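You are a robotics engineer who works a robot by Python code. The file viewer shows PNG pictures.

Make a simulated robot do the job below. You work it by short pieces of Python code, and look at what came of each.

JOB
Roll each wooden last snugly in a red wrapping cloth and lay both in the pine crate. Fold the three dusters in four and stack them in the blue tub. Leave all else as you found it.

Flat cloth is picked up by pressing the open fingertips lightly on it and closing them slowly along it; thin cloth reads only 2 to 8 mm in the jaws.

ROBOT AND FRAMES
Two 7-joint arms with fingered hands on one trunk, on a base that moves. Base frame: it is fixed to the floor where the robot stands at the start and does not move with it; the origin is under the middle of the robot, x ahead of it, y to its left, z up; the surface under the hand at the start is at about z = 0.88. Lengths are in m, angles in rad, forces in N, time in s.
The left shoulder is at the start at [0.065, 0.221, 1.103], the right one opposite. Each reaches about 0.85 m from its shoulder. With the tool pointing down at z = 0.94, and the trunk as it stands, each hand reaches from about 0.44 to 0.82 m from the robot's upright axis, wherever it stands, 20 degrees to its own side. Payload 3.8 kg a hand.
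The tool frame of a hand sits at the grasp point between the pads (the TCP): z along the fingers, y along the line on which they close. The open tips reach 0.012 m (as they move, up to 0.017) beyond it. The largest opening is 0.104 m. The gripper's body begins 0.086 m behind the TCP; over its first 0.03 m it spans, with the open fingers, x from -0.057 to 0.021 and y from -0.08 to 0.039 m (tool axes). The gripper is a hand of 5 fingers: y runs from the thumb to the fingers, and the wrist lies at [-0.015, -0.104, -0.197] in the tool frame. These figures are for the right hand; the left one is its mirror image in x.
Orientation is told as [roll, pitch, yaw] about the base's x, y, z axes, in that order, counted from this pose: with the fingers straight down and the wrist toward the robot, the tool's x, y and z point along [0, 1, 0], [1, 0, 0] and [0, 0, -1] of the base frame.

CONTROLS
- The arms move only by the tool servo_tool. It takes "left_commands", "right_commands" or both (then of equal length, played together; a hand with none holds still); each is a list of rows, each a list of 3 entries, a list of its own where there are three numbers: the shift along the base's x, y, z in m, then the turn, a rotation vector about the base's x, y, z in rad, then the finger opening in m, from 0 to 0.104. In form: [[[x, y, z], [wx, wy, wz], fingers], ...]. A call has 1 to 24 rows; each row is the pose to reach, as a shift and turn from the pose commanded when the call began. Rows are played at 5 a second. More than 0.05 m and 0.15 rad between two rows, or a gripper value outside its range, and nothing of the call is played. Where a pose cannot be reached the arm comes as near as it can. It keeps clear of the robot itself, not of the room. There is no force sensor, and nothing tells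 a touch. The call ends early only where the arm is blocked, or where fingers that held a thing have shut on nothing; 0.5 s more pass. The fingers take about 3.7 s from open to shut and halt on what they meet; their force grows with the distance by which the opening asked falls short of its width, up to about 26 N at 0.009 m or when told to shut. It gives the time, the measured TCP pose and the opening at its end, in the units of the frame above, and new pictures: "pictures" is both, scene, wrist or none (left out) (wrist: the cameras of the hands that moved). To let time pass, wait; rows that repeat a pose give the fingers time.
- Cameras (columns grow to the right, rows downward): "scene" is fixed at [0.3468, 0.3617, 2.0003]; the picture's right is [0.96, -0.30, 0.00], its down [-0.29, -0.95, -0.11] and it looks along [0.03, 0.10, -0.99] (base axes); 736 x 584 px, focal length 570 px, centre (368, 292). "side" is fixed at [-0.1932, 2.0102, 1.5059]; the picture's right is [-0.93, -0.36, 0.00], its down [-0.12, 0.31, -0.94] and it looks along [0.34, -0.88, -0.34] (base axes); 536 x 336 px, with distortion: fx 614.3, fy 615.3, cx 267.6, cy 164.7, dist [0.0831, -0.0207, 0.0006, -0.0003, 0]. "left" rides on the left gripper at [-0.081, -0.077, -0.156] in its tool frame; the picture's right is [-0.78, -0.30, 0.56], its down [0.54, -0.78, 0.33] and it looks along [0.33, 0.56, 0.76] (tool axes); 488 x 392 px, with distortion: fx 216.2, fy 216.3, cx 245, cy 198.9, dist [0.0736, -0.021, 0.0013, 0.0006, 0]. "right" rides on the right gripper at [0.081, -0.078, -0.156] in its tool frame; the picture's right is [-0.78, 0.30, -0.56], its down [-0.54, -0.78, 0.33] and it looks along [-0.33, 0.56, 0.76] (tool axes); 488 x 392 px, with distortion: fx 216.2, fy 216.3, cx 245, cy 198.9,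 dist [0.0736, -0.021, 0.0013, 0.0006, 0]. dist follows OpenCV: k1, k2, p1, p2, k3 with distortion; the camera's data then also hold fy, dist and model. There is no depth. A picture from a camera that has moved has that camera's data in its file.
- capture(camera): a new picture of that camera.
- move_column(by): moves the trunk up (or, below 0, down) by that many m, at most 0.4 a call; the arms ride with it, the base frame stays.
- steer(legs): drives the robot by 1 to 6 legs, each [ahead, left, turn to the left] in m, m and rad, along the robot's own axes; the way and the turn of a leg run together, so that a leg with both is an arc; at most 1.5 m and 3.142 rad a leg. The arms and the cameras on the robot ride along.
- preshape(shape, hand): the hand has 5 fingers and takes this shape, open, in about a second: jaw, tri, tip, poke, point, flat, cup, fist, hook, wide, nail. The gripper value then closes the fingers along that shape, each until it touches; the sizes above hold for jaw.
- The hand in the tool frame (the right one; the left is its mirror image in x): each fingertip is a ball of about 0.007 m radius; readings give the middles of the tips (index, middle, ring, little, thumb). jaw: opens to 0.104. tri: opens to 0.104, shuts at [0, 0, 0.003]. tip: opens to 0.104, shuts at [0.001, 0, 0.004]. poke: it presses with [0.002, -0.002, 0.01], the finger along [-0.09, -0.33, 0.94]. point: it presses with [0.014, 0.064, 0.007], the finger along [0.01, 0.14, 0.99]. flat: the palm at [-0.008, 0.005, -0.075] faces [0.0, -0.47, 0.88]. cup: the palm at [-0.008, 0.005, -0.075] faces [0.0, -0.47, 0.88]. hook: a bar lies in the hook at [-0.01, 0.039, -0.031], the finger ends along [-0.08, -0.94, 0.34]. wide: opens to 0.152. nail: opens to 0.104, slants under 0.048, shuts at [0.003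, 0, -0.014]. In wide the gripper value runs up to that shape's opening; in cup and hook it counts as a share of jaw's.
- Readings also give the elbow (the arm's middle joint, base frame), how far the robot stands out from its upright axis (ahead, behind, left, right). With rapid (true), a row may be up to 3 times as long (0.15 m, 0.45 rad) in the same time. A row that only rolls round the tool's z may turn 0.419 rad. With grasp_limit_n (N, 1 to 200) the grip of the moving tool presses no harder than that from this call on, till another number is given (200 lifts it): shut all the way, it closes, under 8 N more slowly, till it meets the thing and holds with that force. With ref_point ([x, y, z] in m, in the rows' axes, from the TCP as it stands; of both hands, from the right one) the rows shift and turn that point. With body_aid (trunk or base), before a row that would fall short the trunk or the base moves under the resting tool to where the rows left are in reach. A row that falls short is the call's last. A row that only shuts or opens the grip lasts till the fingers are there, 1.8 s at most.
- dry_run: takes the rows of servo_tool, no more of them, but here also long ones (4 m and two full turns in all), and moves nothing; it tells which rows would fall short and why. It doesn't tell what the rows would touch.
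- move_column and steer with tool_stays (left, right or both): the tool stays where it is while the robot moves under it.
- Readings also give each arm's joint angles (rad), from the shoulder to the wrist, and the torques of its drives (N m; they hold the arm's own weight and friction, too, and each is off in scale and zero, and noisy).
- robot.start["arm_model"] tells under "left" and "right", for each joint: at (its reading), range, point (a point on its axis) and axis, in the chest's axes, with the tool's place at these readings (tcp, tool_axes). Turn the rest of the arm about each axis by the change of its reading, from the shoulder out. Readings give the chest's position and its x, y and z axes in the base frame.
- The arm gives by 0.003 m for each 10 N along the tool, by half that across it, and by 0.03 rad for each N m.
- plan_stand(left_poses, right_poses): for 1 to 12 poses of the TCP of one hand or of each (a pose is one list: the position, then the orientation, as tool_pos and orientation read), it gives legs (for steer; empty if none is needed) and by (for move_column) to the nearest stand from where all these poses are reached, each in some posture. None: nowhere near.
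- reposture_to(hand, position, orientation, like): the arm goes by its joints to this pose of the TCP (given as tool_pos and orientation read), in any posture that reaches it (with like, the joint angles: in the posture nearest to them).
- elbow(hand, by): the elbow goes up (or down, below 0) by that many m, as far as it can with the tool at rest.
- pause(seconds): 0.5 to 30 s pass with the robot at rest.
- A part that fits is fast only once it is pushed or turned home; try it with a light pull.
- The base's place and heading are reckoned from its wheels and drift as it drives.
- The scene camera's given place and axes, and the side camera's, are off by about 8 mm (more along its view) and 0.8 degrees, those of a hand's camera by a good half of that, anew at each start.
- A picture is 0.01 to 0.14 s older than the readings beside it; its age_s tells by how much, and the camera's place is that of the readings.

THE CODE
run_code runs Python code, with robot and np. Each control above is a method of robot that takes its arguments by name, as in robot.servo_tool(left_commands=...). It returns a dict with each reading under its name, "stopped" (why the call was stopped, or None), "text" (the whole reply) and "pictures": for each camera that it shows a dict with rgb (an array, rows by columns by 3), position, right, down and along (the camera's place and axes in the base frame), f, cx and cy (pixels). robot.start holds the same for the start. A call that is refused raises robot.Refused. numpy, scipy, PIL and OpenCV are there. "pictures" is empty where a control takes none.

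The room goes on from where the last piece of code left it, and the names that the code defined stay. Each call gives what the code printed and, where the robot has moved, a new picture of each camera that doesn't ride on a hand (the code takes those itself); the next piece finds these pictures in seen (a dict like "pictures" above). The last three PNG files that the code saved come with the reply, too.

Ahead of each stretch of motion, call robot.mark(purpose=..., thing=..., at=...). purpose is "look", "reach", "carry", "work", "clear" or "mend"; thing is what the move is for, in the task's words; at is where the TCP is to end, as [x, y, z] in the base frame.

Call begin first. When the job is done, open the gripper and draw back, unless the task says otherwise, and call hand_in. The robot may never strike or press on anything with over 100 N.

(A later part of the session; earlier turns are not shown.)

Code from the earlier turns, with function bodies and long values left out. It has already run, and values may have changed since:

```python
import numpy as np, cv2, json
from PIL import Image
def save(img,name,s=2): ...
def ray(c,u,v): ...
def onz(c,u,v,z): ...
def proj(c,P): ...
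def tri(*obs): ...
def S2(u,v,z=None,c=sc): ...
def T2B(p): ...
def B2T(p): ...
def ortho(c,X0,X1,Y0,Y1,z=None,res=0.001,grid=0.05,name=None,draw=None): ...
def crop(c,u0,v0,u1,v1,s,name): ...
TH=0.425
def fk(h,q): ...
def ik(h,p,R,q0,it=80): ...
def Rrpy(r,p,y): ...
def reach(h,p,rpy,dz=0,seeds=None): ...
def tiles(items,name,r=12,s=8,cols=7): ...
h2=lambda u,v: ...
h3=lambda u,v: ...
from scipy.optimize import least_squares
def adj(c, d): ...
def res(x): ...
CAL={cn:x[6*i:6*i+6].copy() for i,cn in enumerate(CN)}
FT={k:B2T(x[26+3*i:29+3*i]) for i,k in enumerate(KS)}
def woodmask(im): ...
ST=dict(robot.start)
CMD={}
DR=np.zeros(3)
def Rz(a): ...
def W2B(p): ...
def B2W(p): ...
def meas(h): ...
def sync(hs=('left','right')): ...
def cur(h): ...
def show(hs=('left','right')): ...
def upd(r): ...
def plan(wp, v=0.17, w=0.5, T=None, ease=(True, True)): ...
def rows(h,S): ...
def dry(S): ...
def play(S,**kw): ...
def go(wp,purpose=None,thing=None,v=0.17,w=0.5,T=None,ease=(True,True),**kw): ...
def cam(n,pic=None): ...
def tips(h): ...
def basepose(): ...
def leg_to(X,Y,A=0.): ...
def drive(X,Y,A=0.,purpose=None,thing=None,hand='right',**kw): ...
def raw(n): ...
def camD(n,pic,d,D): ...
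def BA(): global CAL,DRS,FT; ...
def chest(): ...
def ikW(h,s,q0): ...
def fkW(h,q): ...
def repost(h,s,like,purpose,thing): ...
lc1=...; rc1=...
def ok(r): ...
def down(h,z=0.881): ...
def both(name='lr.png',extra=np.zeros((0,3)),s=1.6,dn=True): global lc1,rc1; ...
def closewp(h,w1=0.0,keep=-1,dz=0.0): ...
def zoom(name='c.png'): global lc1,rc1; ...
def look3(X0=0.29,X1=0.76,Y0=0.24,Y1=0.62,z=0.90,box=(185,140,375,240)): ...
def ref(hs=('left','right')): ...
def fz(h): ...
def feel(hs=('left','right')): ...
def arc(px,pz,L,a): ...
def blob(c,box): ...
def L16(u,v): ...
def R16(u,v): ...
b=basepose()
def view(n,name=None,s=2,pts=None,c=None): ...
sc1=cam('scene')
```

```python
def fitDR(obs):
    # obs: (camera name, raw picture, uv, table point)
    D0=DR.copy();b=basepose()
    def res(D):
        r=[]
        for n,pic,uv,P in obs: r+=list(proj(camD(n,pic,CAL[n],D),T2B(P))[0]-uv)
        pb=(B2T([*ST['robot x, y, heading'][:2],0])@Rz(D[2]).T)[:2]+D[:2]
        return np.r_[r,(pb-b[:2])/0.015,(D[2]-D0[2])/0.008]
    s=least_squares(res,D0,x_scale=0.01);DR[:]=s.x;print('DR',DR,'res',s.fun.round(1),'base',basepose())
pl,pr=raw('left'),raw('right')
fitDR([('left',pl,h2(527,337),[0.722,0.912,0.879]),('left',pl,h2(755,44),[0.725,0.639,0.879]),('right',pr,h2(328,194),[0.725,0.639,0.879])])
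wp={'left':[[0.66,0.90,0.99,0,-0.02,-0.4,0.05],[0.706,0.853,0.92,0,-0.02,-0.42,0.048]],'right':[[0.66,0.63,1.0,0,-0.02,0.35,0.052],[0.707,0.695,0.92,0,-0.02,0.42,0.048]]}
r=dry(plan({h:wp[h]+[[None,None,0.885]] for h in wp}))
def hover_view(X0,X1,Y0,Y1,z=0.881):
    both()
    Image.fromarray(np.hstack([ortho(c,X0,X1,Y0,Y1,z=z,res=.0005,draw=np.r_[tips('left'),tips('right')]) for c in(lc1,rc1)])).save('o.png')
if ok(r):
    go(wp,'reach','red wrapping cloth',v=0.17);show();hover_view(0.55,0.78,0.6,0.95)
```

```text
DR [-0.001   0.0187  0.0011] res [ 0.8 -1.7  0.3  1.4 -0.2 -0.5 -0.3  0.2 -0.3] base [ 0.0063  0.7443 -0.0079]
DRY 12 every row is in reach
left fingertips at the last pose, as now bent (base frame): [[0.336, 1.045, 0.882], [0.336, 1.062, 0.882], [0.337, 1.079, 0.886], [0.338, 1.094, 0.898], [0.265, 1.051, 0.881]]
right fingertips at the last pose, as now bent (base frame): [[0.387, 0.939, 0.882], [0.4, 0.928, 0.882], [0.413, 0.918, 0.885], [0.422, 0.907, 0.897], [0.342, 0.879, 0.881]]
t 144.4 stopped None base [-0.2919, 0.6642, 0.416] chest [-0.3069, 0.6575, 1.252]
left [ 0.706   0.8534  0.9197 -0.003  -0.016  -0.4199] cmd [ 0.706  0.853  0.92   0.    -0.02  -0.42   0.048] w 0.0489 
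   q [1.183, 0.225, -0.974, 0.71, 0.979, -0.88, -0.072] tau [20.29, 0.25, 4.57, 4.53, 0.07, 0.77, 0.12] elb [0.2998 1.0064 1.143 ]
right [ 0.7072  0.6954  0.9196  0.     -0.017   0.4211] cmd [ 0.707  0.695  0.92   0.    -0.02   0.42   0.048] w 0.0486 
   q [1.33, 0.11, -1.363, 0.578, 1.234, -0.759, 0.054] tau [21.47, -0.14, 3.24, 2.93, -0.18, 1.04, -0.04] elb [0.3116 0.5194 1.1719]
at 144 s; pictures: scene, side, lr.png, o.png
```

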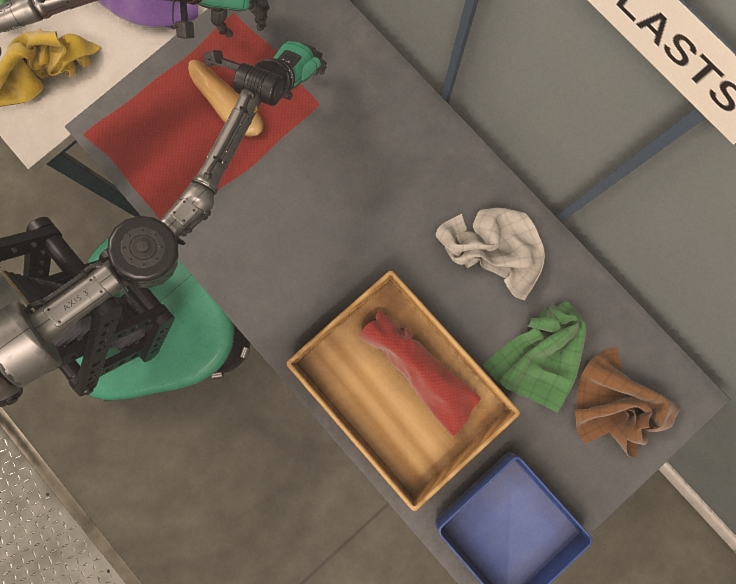

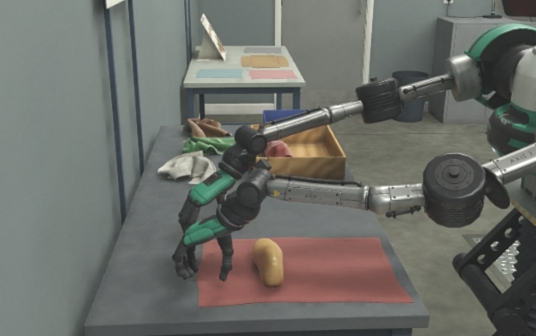

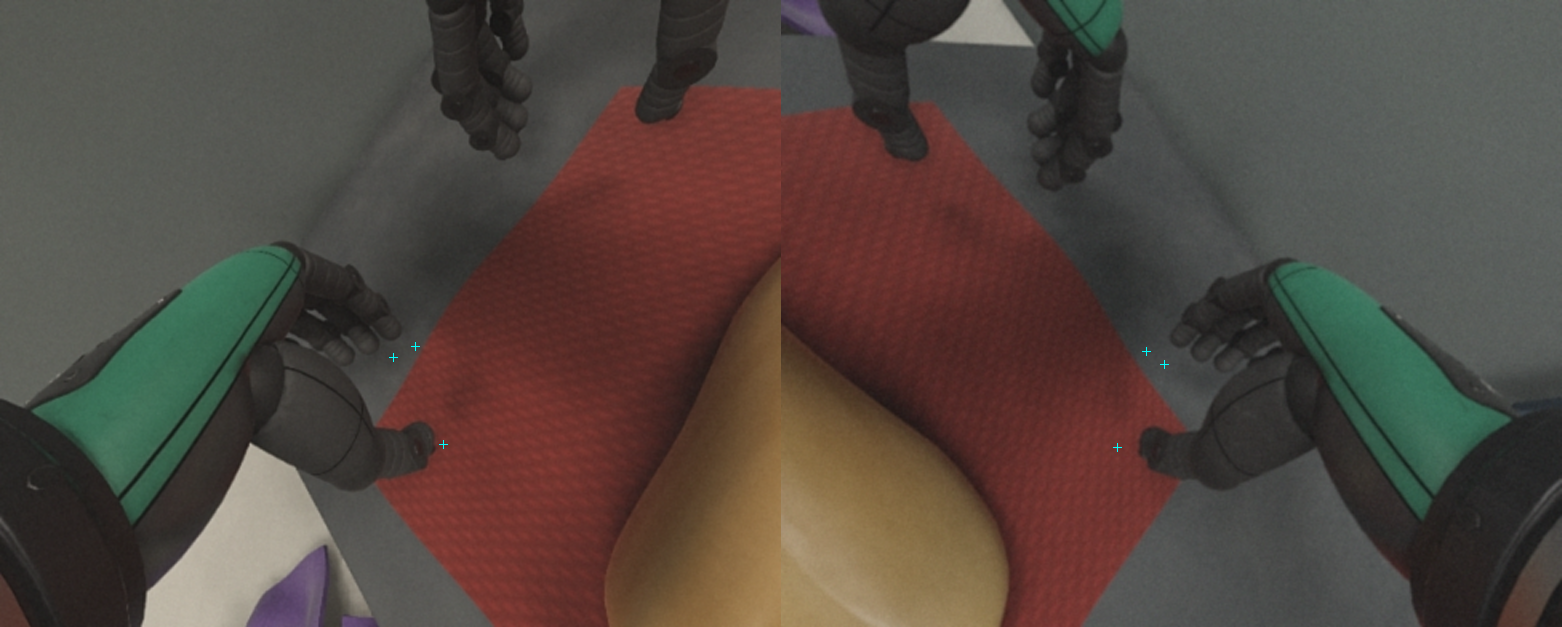

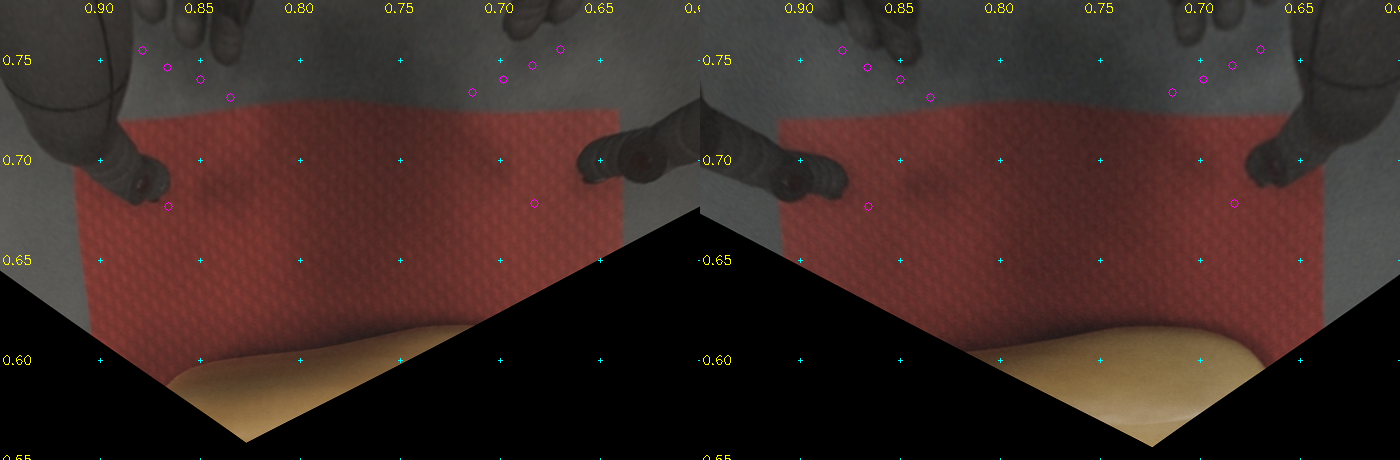

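```python
ZC={'left':0.8940,'right':0.8910}
def press(tg,depth=0.0055,T=1.0,thing=None,purpose='work',zc=None):
    ref(list(tg));go({h:[[p[0],p[1],(zc or ZC)[h]-depth]+list(p[2:])] for h,p in tg.items()},purpose,thing,T=[T]);feel(list(tg))
def shut(hs,depth=0.0055,keep=0.0,speed=0.02,w1=0.0):
    base={}
    for h in hs:
        c=cur(h);e=meas(h)[2]-c[2];z=c[2]-(np.clip(depth-e,-0.004,0.004) if e>0.0015 else 0.005)
        k=keep[h] if isinstance(keep,dict) else keep
        y=Rrpy(*c[3:6])[:,1];y[2]=0;p=c[:3]+k*y*(c[6]-max(w1,0.004))/2;base[h]=(c,p,z)
    for it in range(4):
        wp={};Tm=0.4
        for h in hs:
            c,p,z=base[h];w=ST[h+'_width'] if it else c[6];CMD[h][2]=w;n=cur(h)
            m=n[:2]+(p[:2]-n[:2])*0.1
            wp[h]=[[m[0],m[1],z,*c[3:6],w1+(w-w1)*0.9],[p[0],p[1],z,*c[3:6],w1]];Tm=max(Tm,(w-w1)/speed)
        if go(wp,T=[0.2,Tm],ease=(False,False)):break
        if all(ST[h+'_width']<w1+0.011 for h in hs):break
    feel(hs)
_play=play
def play(S,**kw):
    n=len(next(iter(S.values())));k=int(np.ceil(n/24));b=np.linspace(0,n,k+1).round().astype(int)
    for i in range(k):
        r=upd(robot.servo_tool(**{h+'_commands':rows(h,s[b[i]:b[i+1]]) for h,s in S.items()},**kw))
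        for h,s in S.items():
            e=s[b[i+1]-1];CMD[h]=[W2B(e[:3]),e[3:6]+[0,0,TH-DR[2]],e[6]]
        err=max(np.linalg.norm(CMD[h][0]-ST[h+'_tool_pos']) for h in S)
        if r['stopped'] or err>0.014:
            print('STOP',r['stopped'],round(err,4),[l for l in r['text'].split('\n') if 'reach' in l or 'short' in l]);sync(list(S))
            for h in S:
                if CMD[h][2]>0.012: CMD[h][2]=ST[h+'_width']
            return False
    return True
press({'left':[0.703,0.853],'right':[0.703,0.695]},thing='red wrapping cloth')
shut(['left','right'],keep=-0.25);zoom()
```

```text
left z 0.8946 err mm [-0.8 -0.7  6.1 -2.   3.   0.1] w 0.0483 Fz 9.0 tipz [0.8907 0.8914 0.8921] y [ 0.0307  0.0327 -0.0313]
right z 0.8910 err mm [-0.9  0.3  5.5  2.   1.   1.1] w 0.0483 Fz 7.8 tipz [0.8881 0.8868 0.888 ] y [ 0.0322  0.0316 -0.0306]
left z 0.8938 err mm [ 0.6 -1.2  4.7 -5.  -6.   0.1] w 0.0062 Fz 7.3 tipz [0.8904 0.8919 0.8944] y [ 0.0099  0.0084 -0.0013]
right z 0.8893 err mm [-0.3  0.6  3.8  3.  -6.  -0.9] w 0.0038 Fz 6.9 tipz [0.8865 0.8874 0.8917] y [0.0079 0.0061 0.0052]
at 153 s; pictures: scene, side, c.png
```

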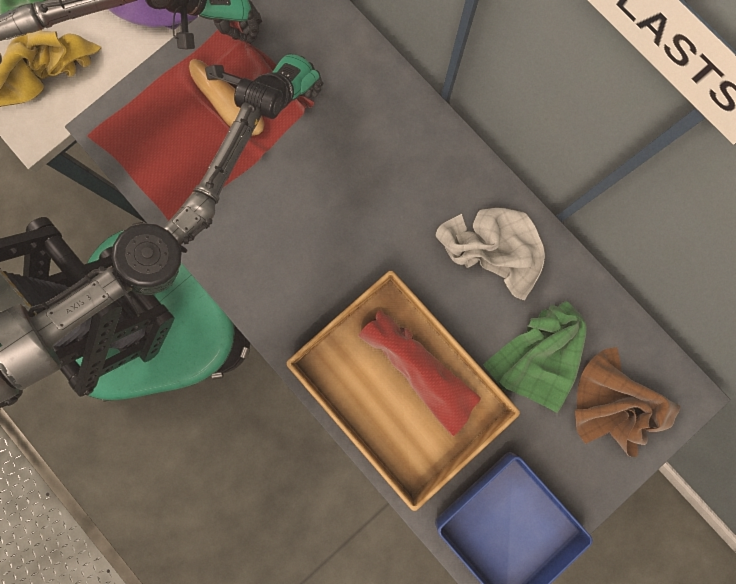

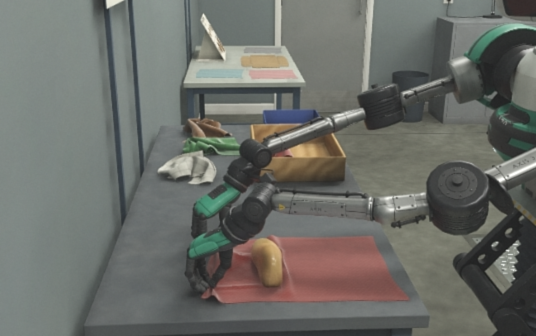

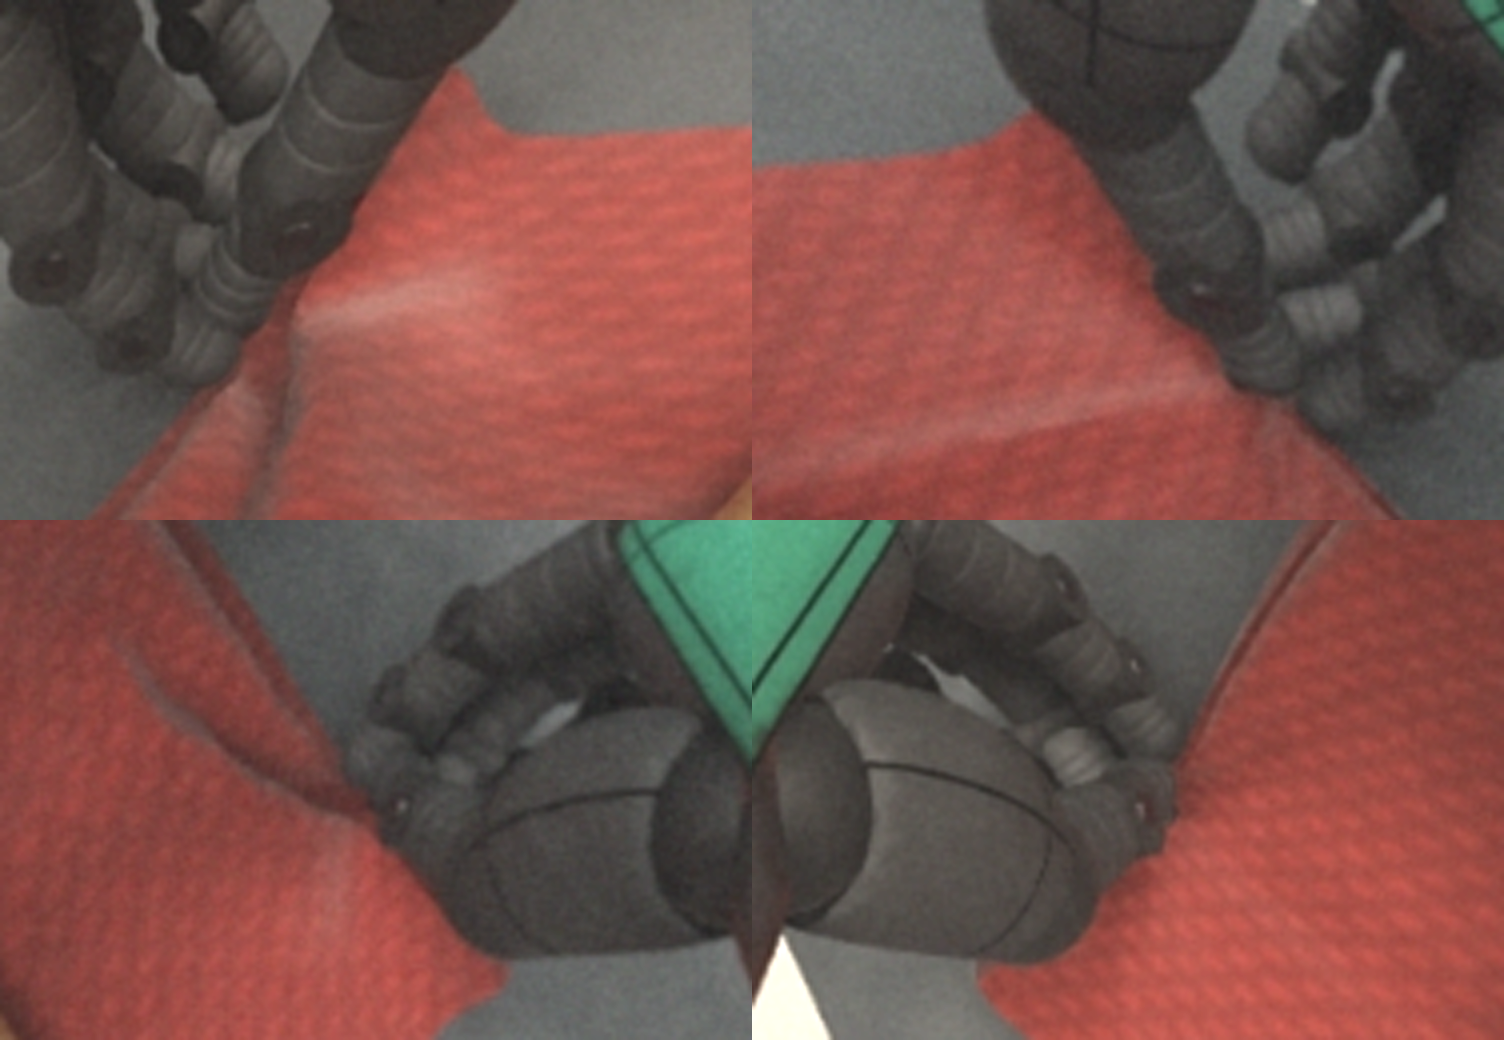

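```python
go({'left':[[0.69,None,0.92]],'right':[[0.69,None,0.918]]},'work','red wrapping cloth',T=[0.8])
feel();zoom('c0.png');both(dn=False)
```

```text
STOP stopped in row 4 (right hand): the held thing left the tool; the commanded pose is now the measured one 0.0007 []
left z 0.9205 err mm [0. 0. 0. 0. 0. 0.] w 0.0038 Fz 0.1 tipz [0.917  0.918  0.9205] y [ 0.0099  0.0075 -0.0008]
right z 0.9185 err mm [0. 0. 0. 0. 0. 0.] w 0.0 Fz -0.4 tipz [0.914  0.9143 0.9165] y [0.0081 0.0041 0.    ]
at 154 s; pictures: scene, side, c0.png, lr.png
```

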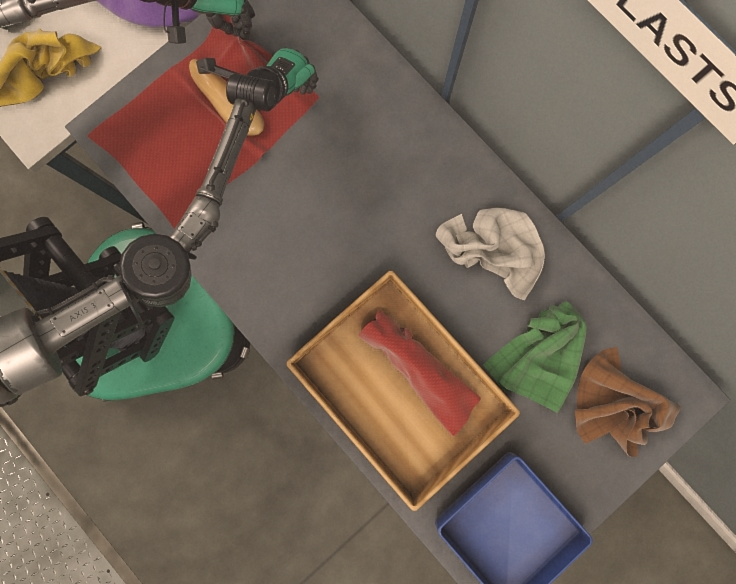

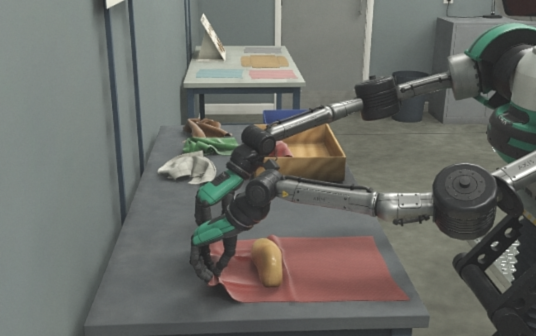

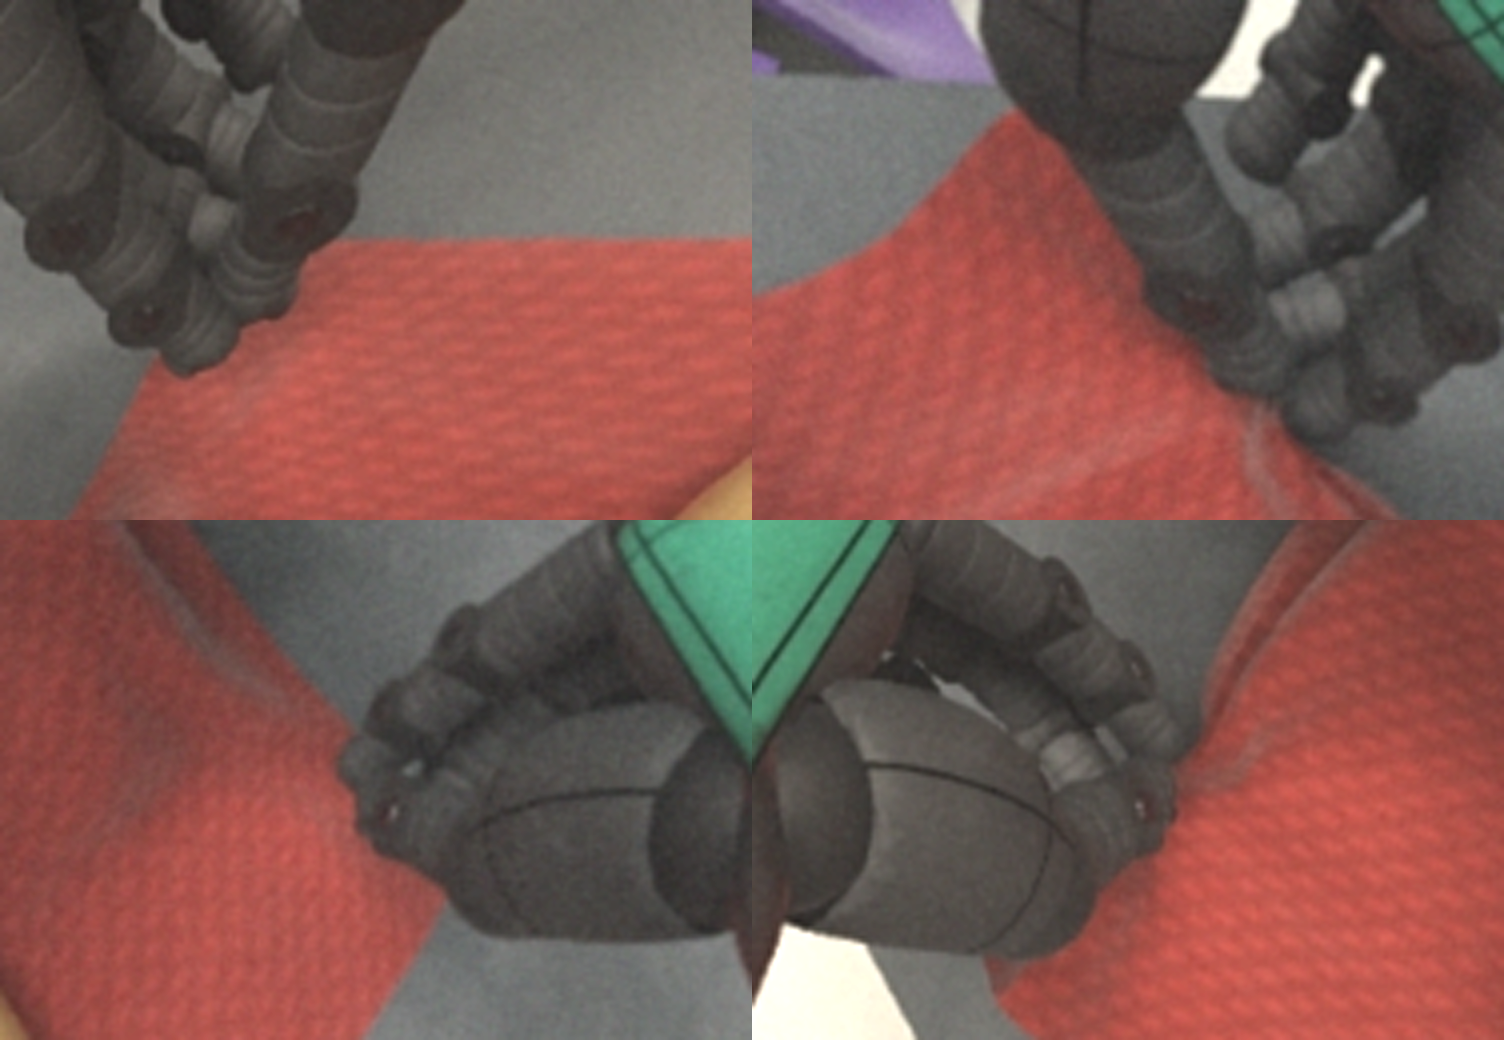

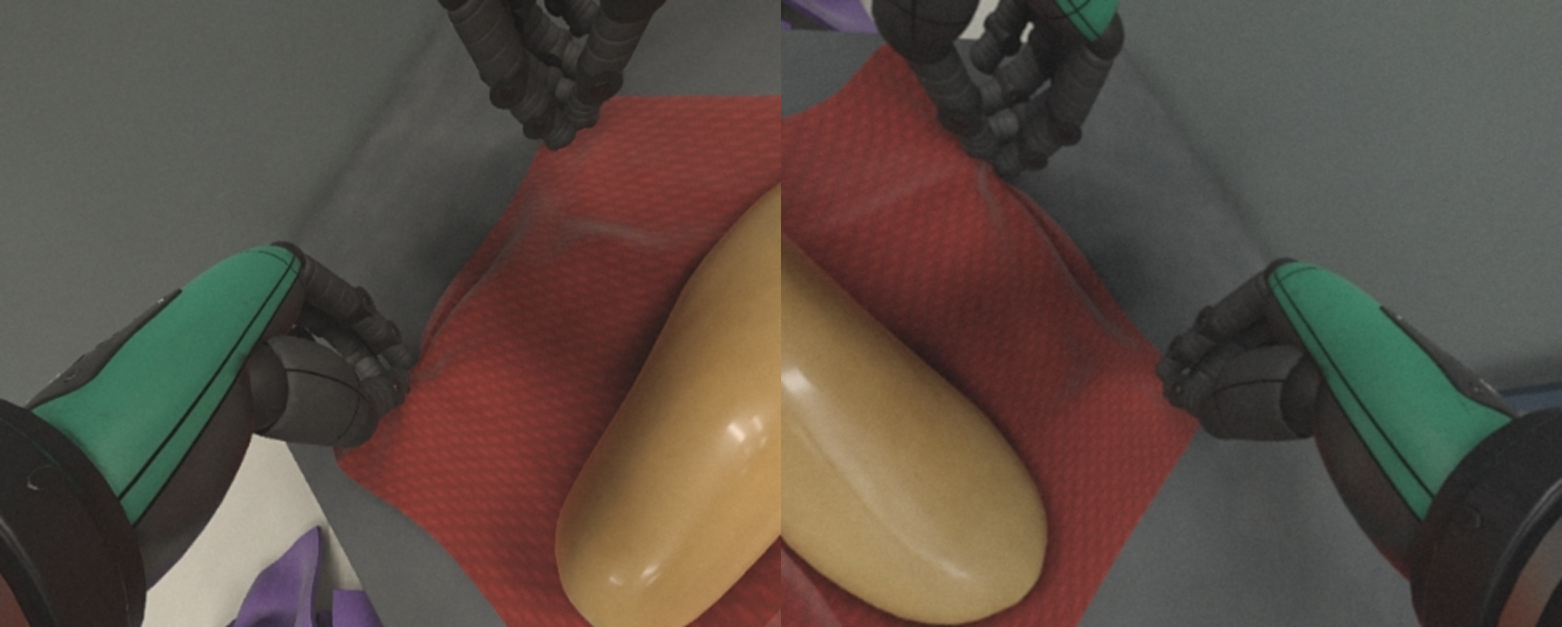

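```python
go({'right':[[0.692,0.695,0.912,0,-0.025,0.42,0.064]]},'mend','red wrapping cloth',T=[2.2])
hover_view(0.55,0.78,0.6,0.95)
```

```text
at 158 s; pictures: scene, side, lr.png, o.png
```

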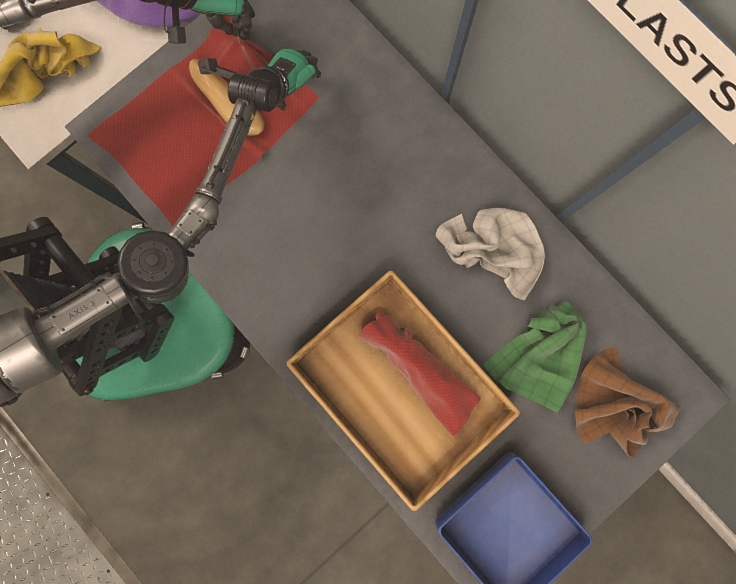

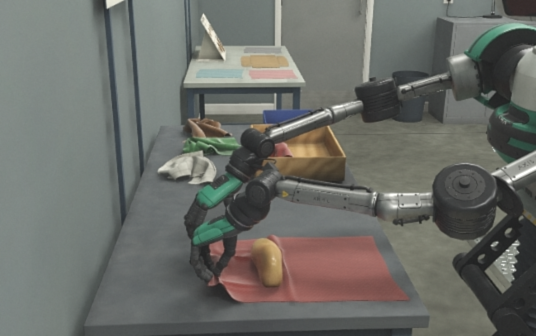

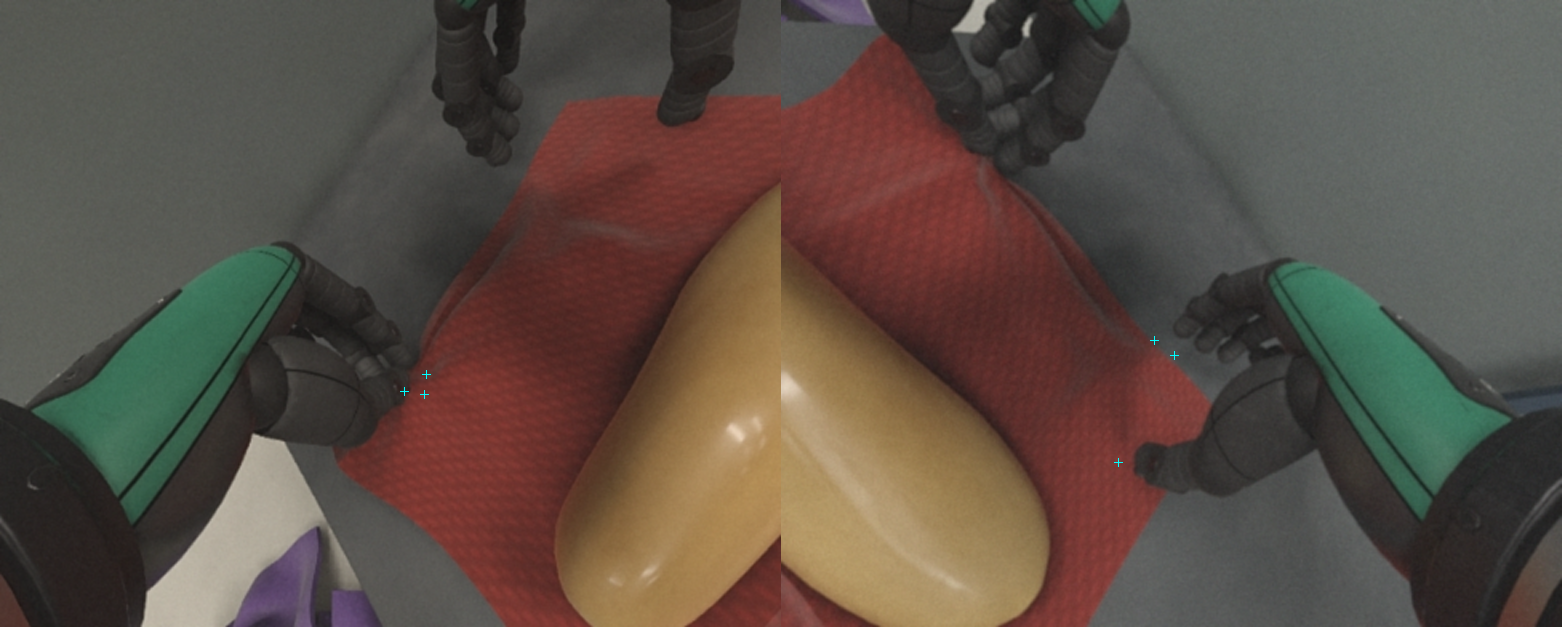

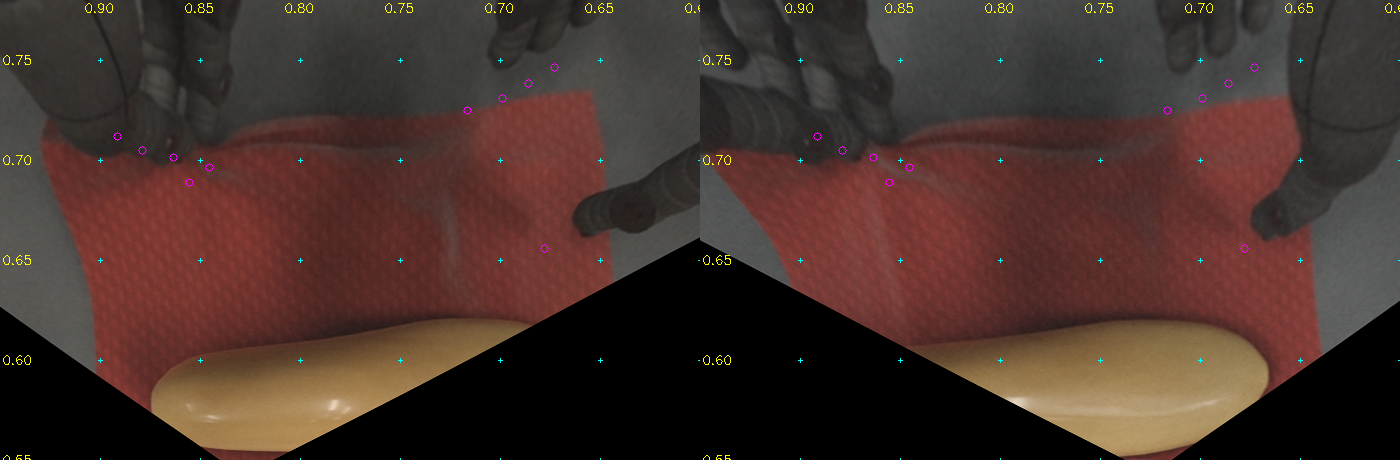

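```python
press({'right':[0.694,0.70]},depth=0.0065,thing='red wrapping cloth')
shut(['right'],depth=0.007,keep=-0.4,w1=0.026,speed=0.018);zoom()
```

```text
right z 0.8900 err mm [-0.3  0.4  5.5  0.  13.   1.1] w 0.064 Fz 8.1 tipz [0.8862 0.8862 0.8867] y [ 0.0388  0.0371 -0.0405]
right z 0.8883 err mm [ 1.   1.5  5.3 -2.  -8.   2.1] w 0.0192 Fz 9.2 tipz [0.8867 0.8865 0.8879] y [ 0.0119  0.0162 -0.006 ]
at 166 s; pictures: scene, side, c.png
```

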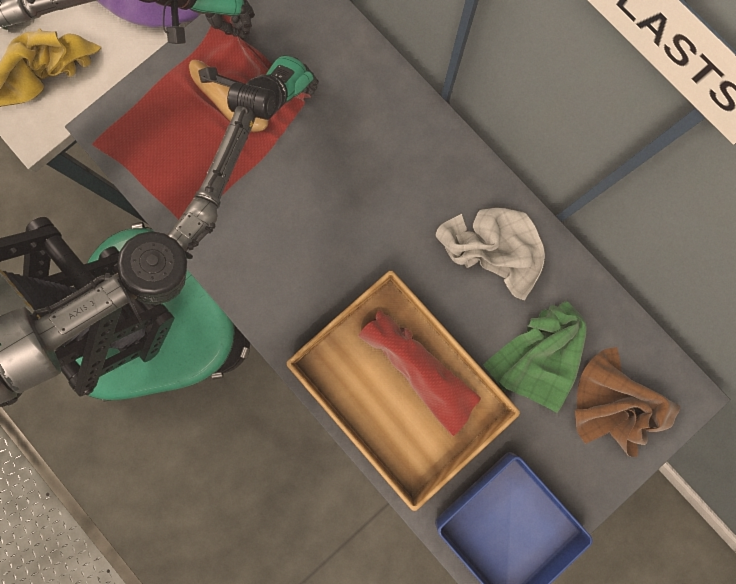

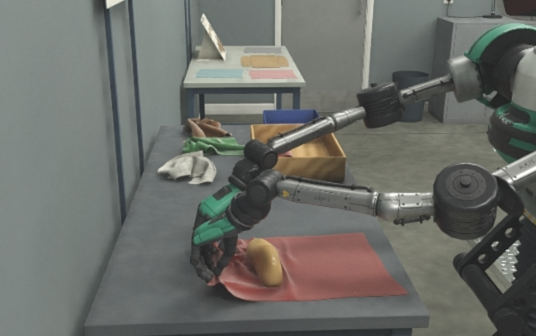

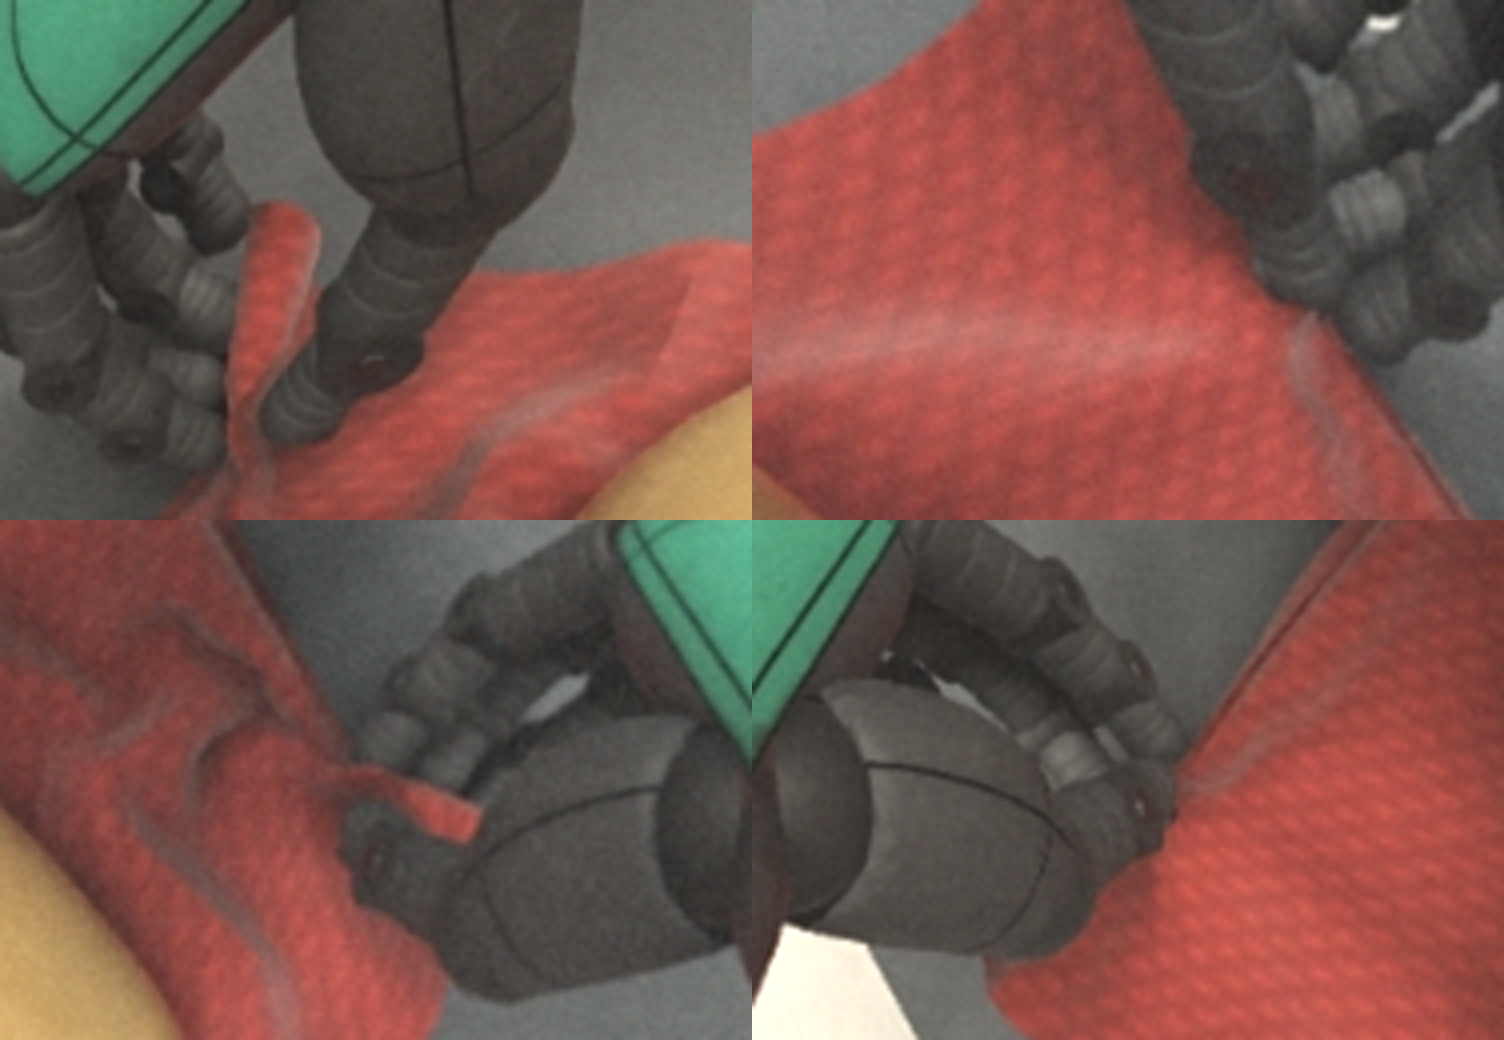

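```python
go({'right':[[None,None,0.886,None,None,None,0.0]]},T=[1.0],ease=(False,False));feel(['right'])
go({'right':[[0.68,0.70,0.915]]},'work','red wrapping cloth',T=[0.8]);feel()
look3(X0=0.29,X1=0.76,Y0=0.58,Y1=0.96,box=(175,190,425,320))
```

```text
right z 0.8891 err mm [ 0.5  1.1  3.1  0.  -5.   1.1] w 0.0073 Fz 5.8 tipz [0.8862 0.8871 0.8892] y [ 0.0092  0.0094 -0.0011]
left z 0.9202 err mm [ 0.1 -0.4 -0.3  0.   0.   0. ] w 0.0038 Fz 0.2 tipz [0.9167 0.9177 0.9202] y [ 0.0099  0.0075 -0.0008]
right z 0.9150 err mm [-0.   0.1  0.  -2.  -1.   1.1] w 0.0054 Fz -0.5 tipz [0.9106 0.9127 0.9153] y [ 0.0099  0.0078 -0.0009]
168.3 0.0038 0.0054
at 169 s; pictures: scene, side, lr.png, o2.png, c.png
```

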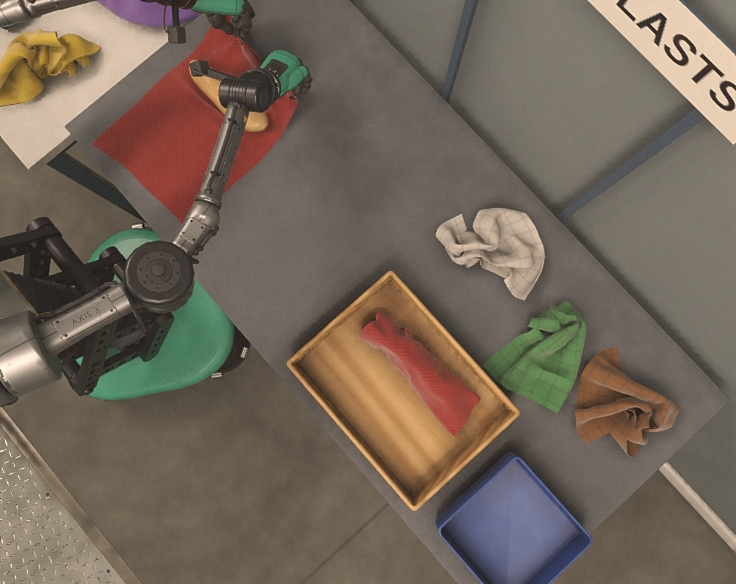

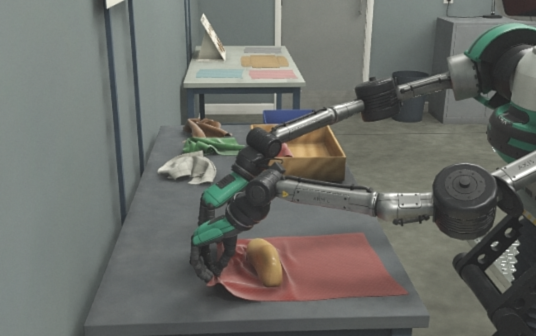

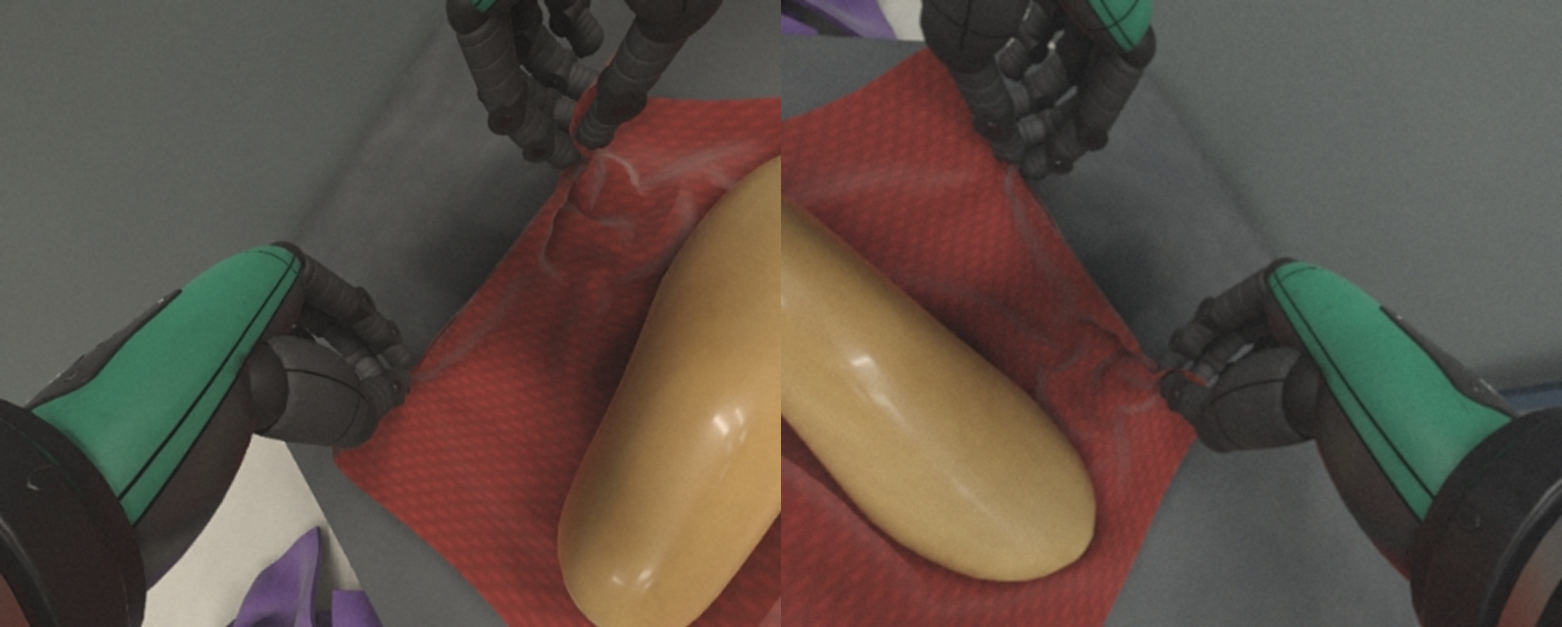

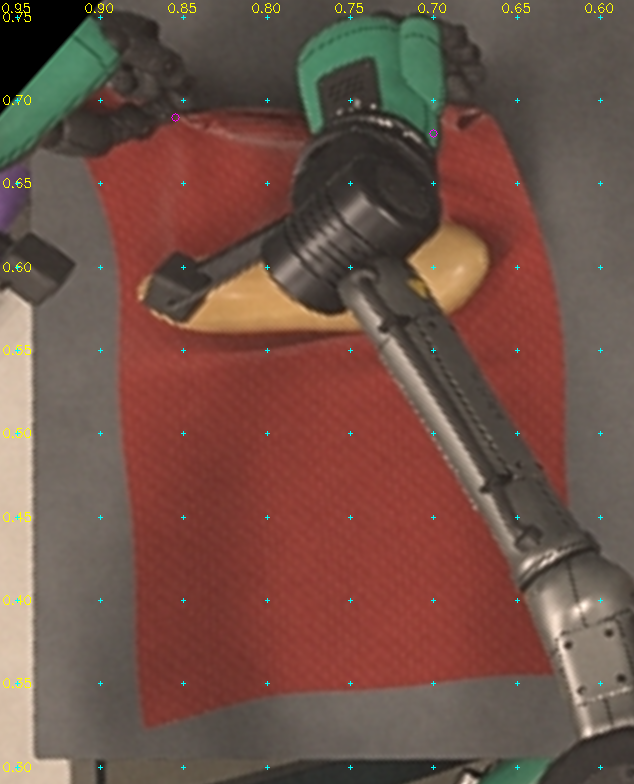

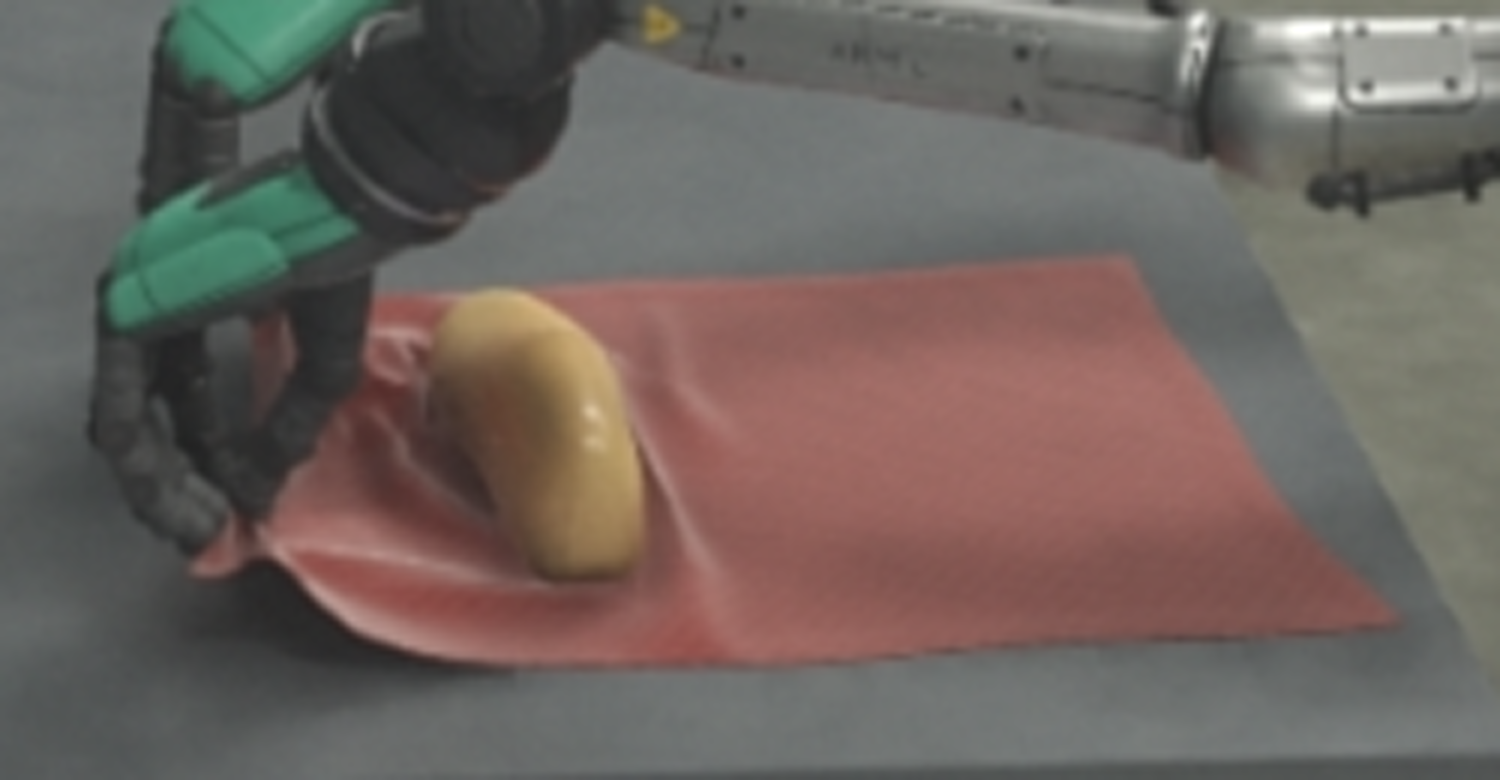

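```python
go({'left':[[0.662,0.853,0.958,0,-0.1,-0.42],[0.625,0.853,0.982,0,-0.2,-0.4],[0.597,0.853,0.991,0,-0.27,-0.38]],
    'right':[[0.662,0.70,0.945,0,-0.1,0.42],[0.632,0.698,0.97,0,-0.2,0.4],[0.603,0.696,0.98,0,-0.27,0.38]]},'work','wooden last',v=0.06)
look3(X0=0.29,X1=0.76,Y0=0.58,Y1=0.96,box=(175,190,425,320))
```

```text
171.3 0.0038 0.0054
at 172 s; pictures: scene, side, lr.png, o2.png, c.png
```

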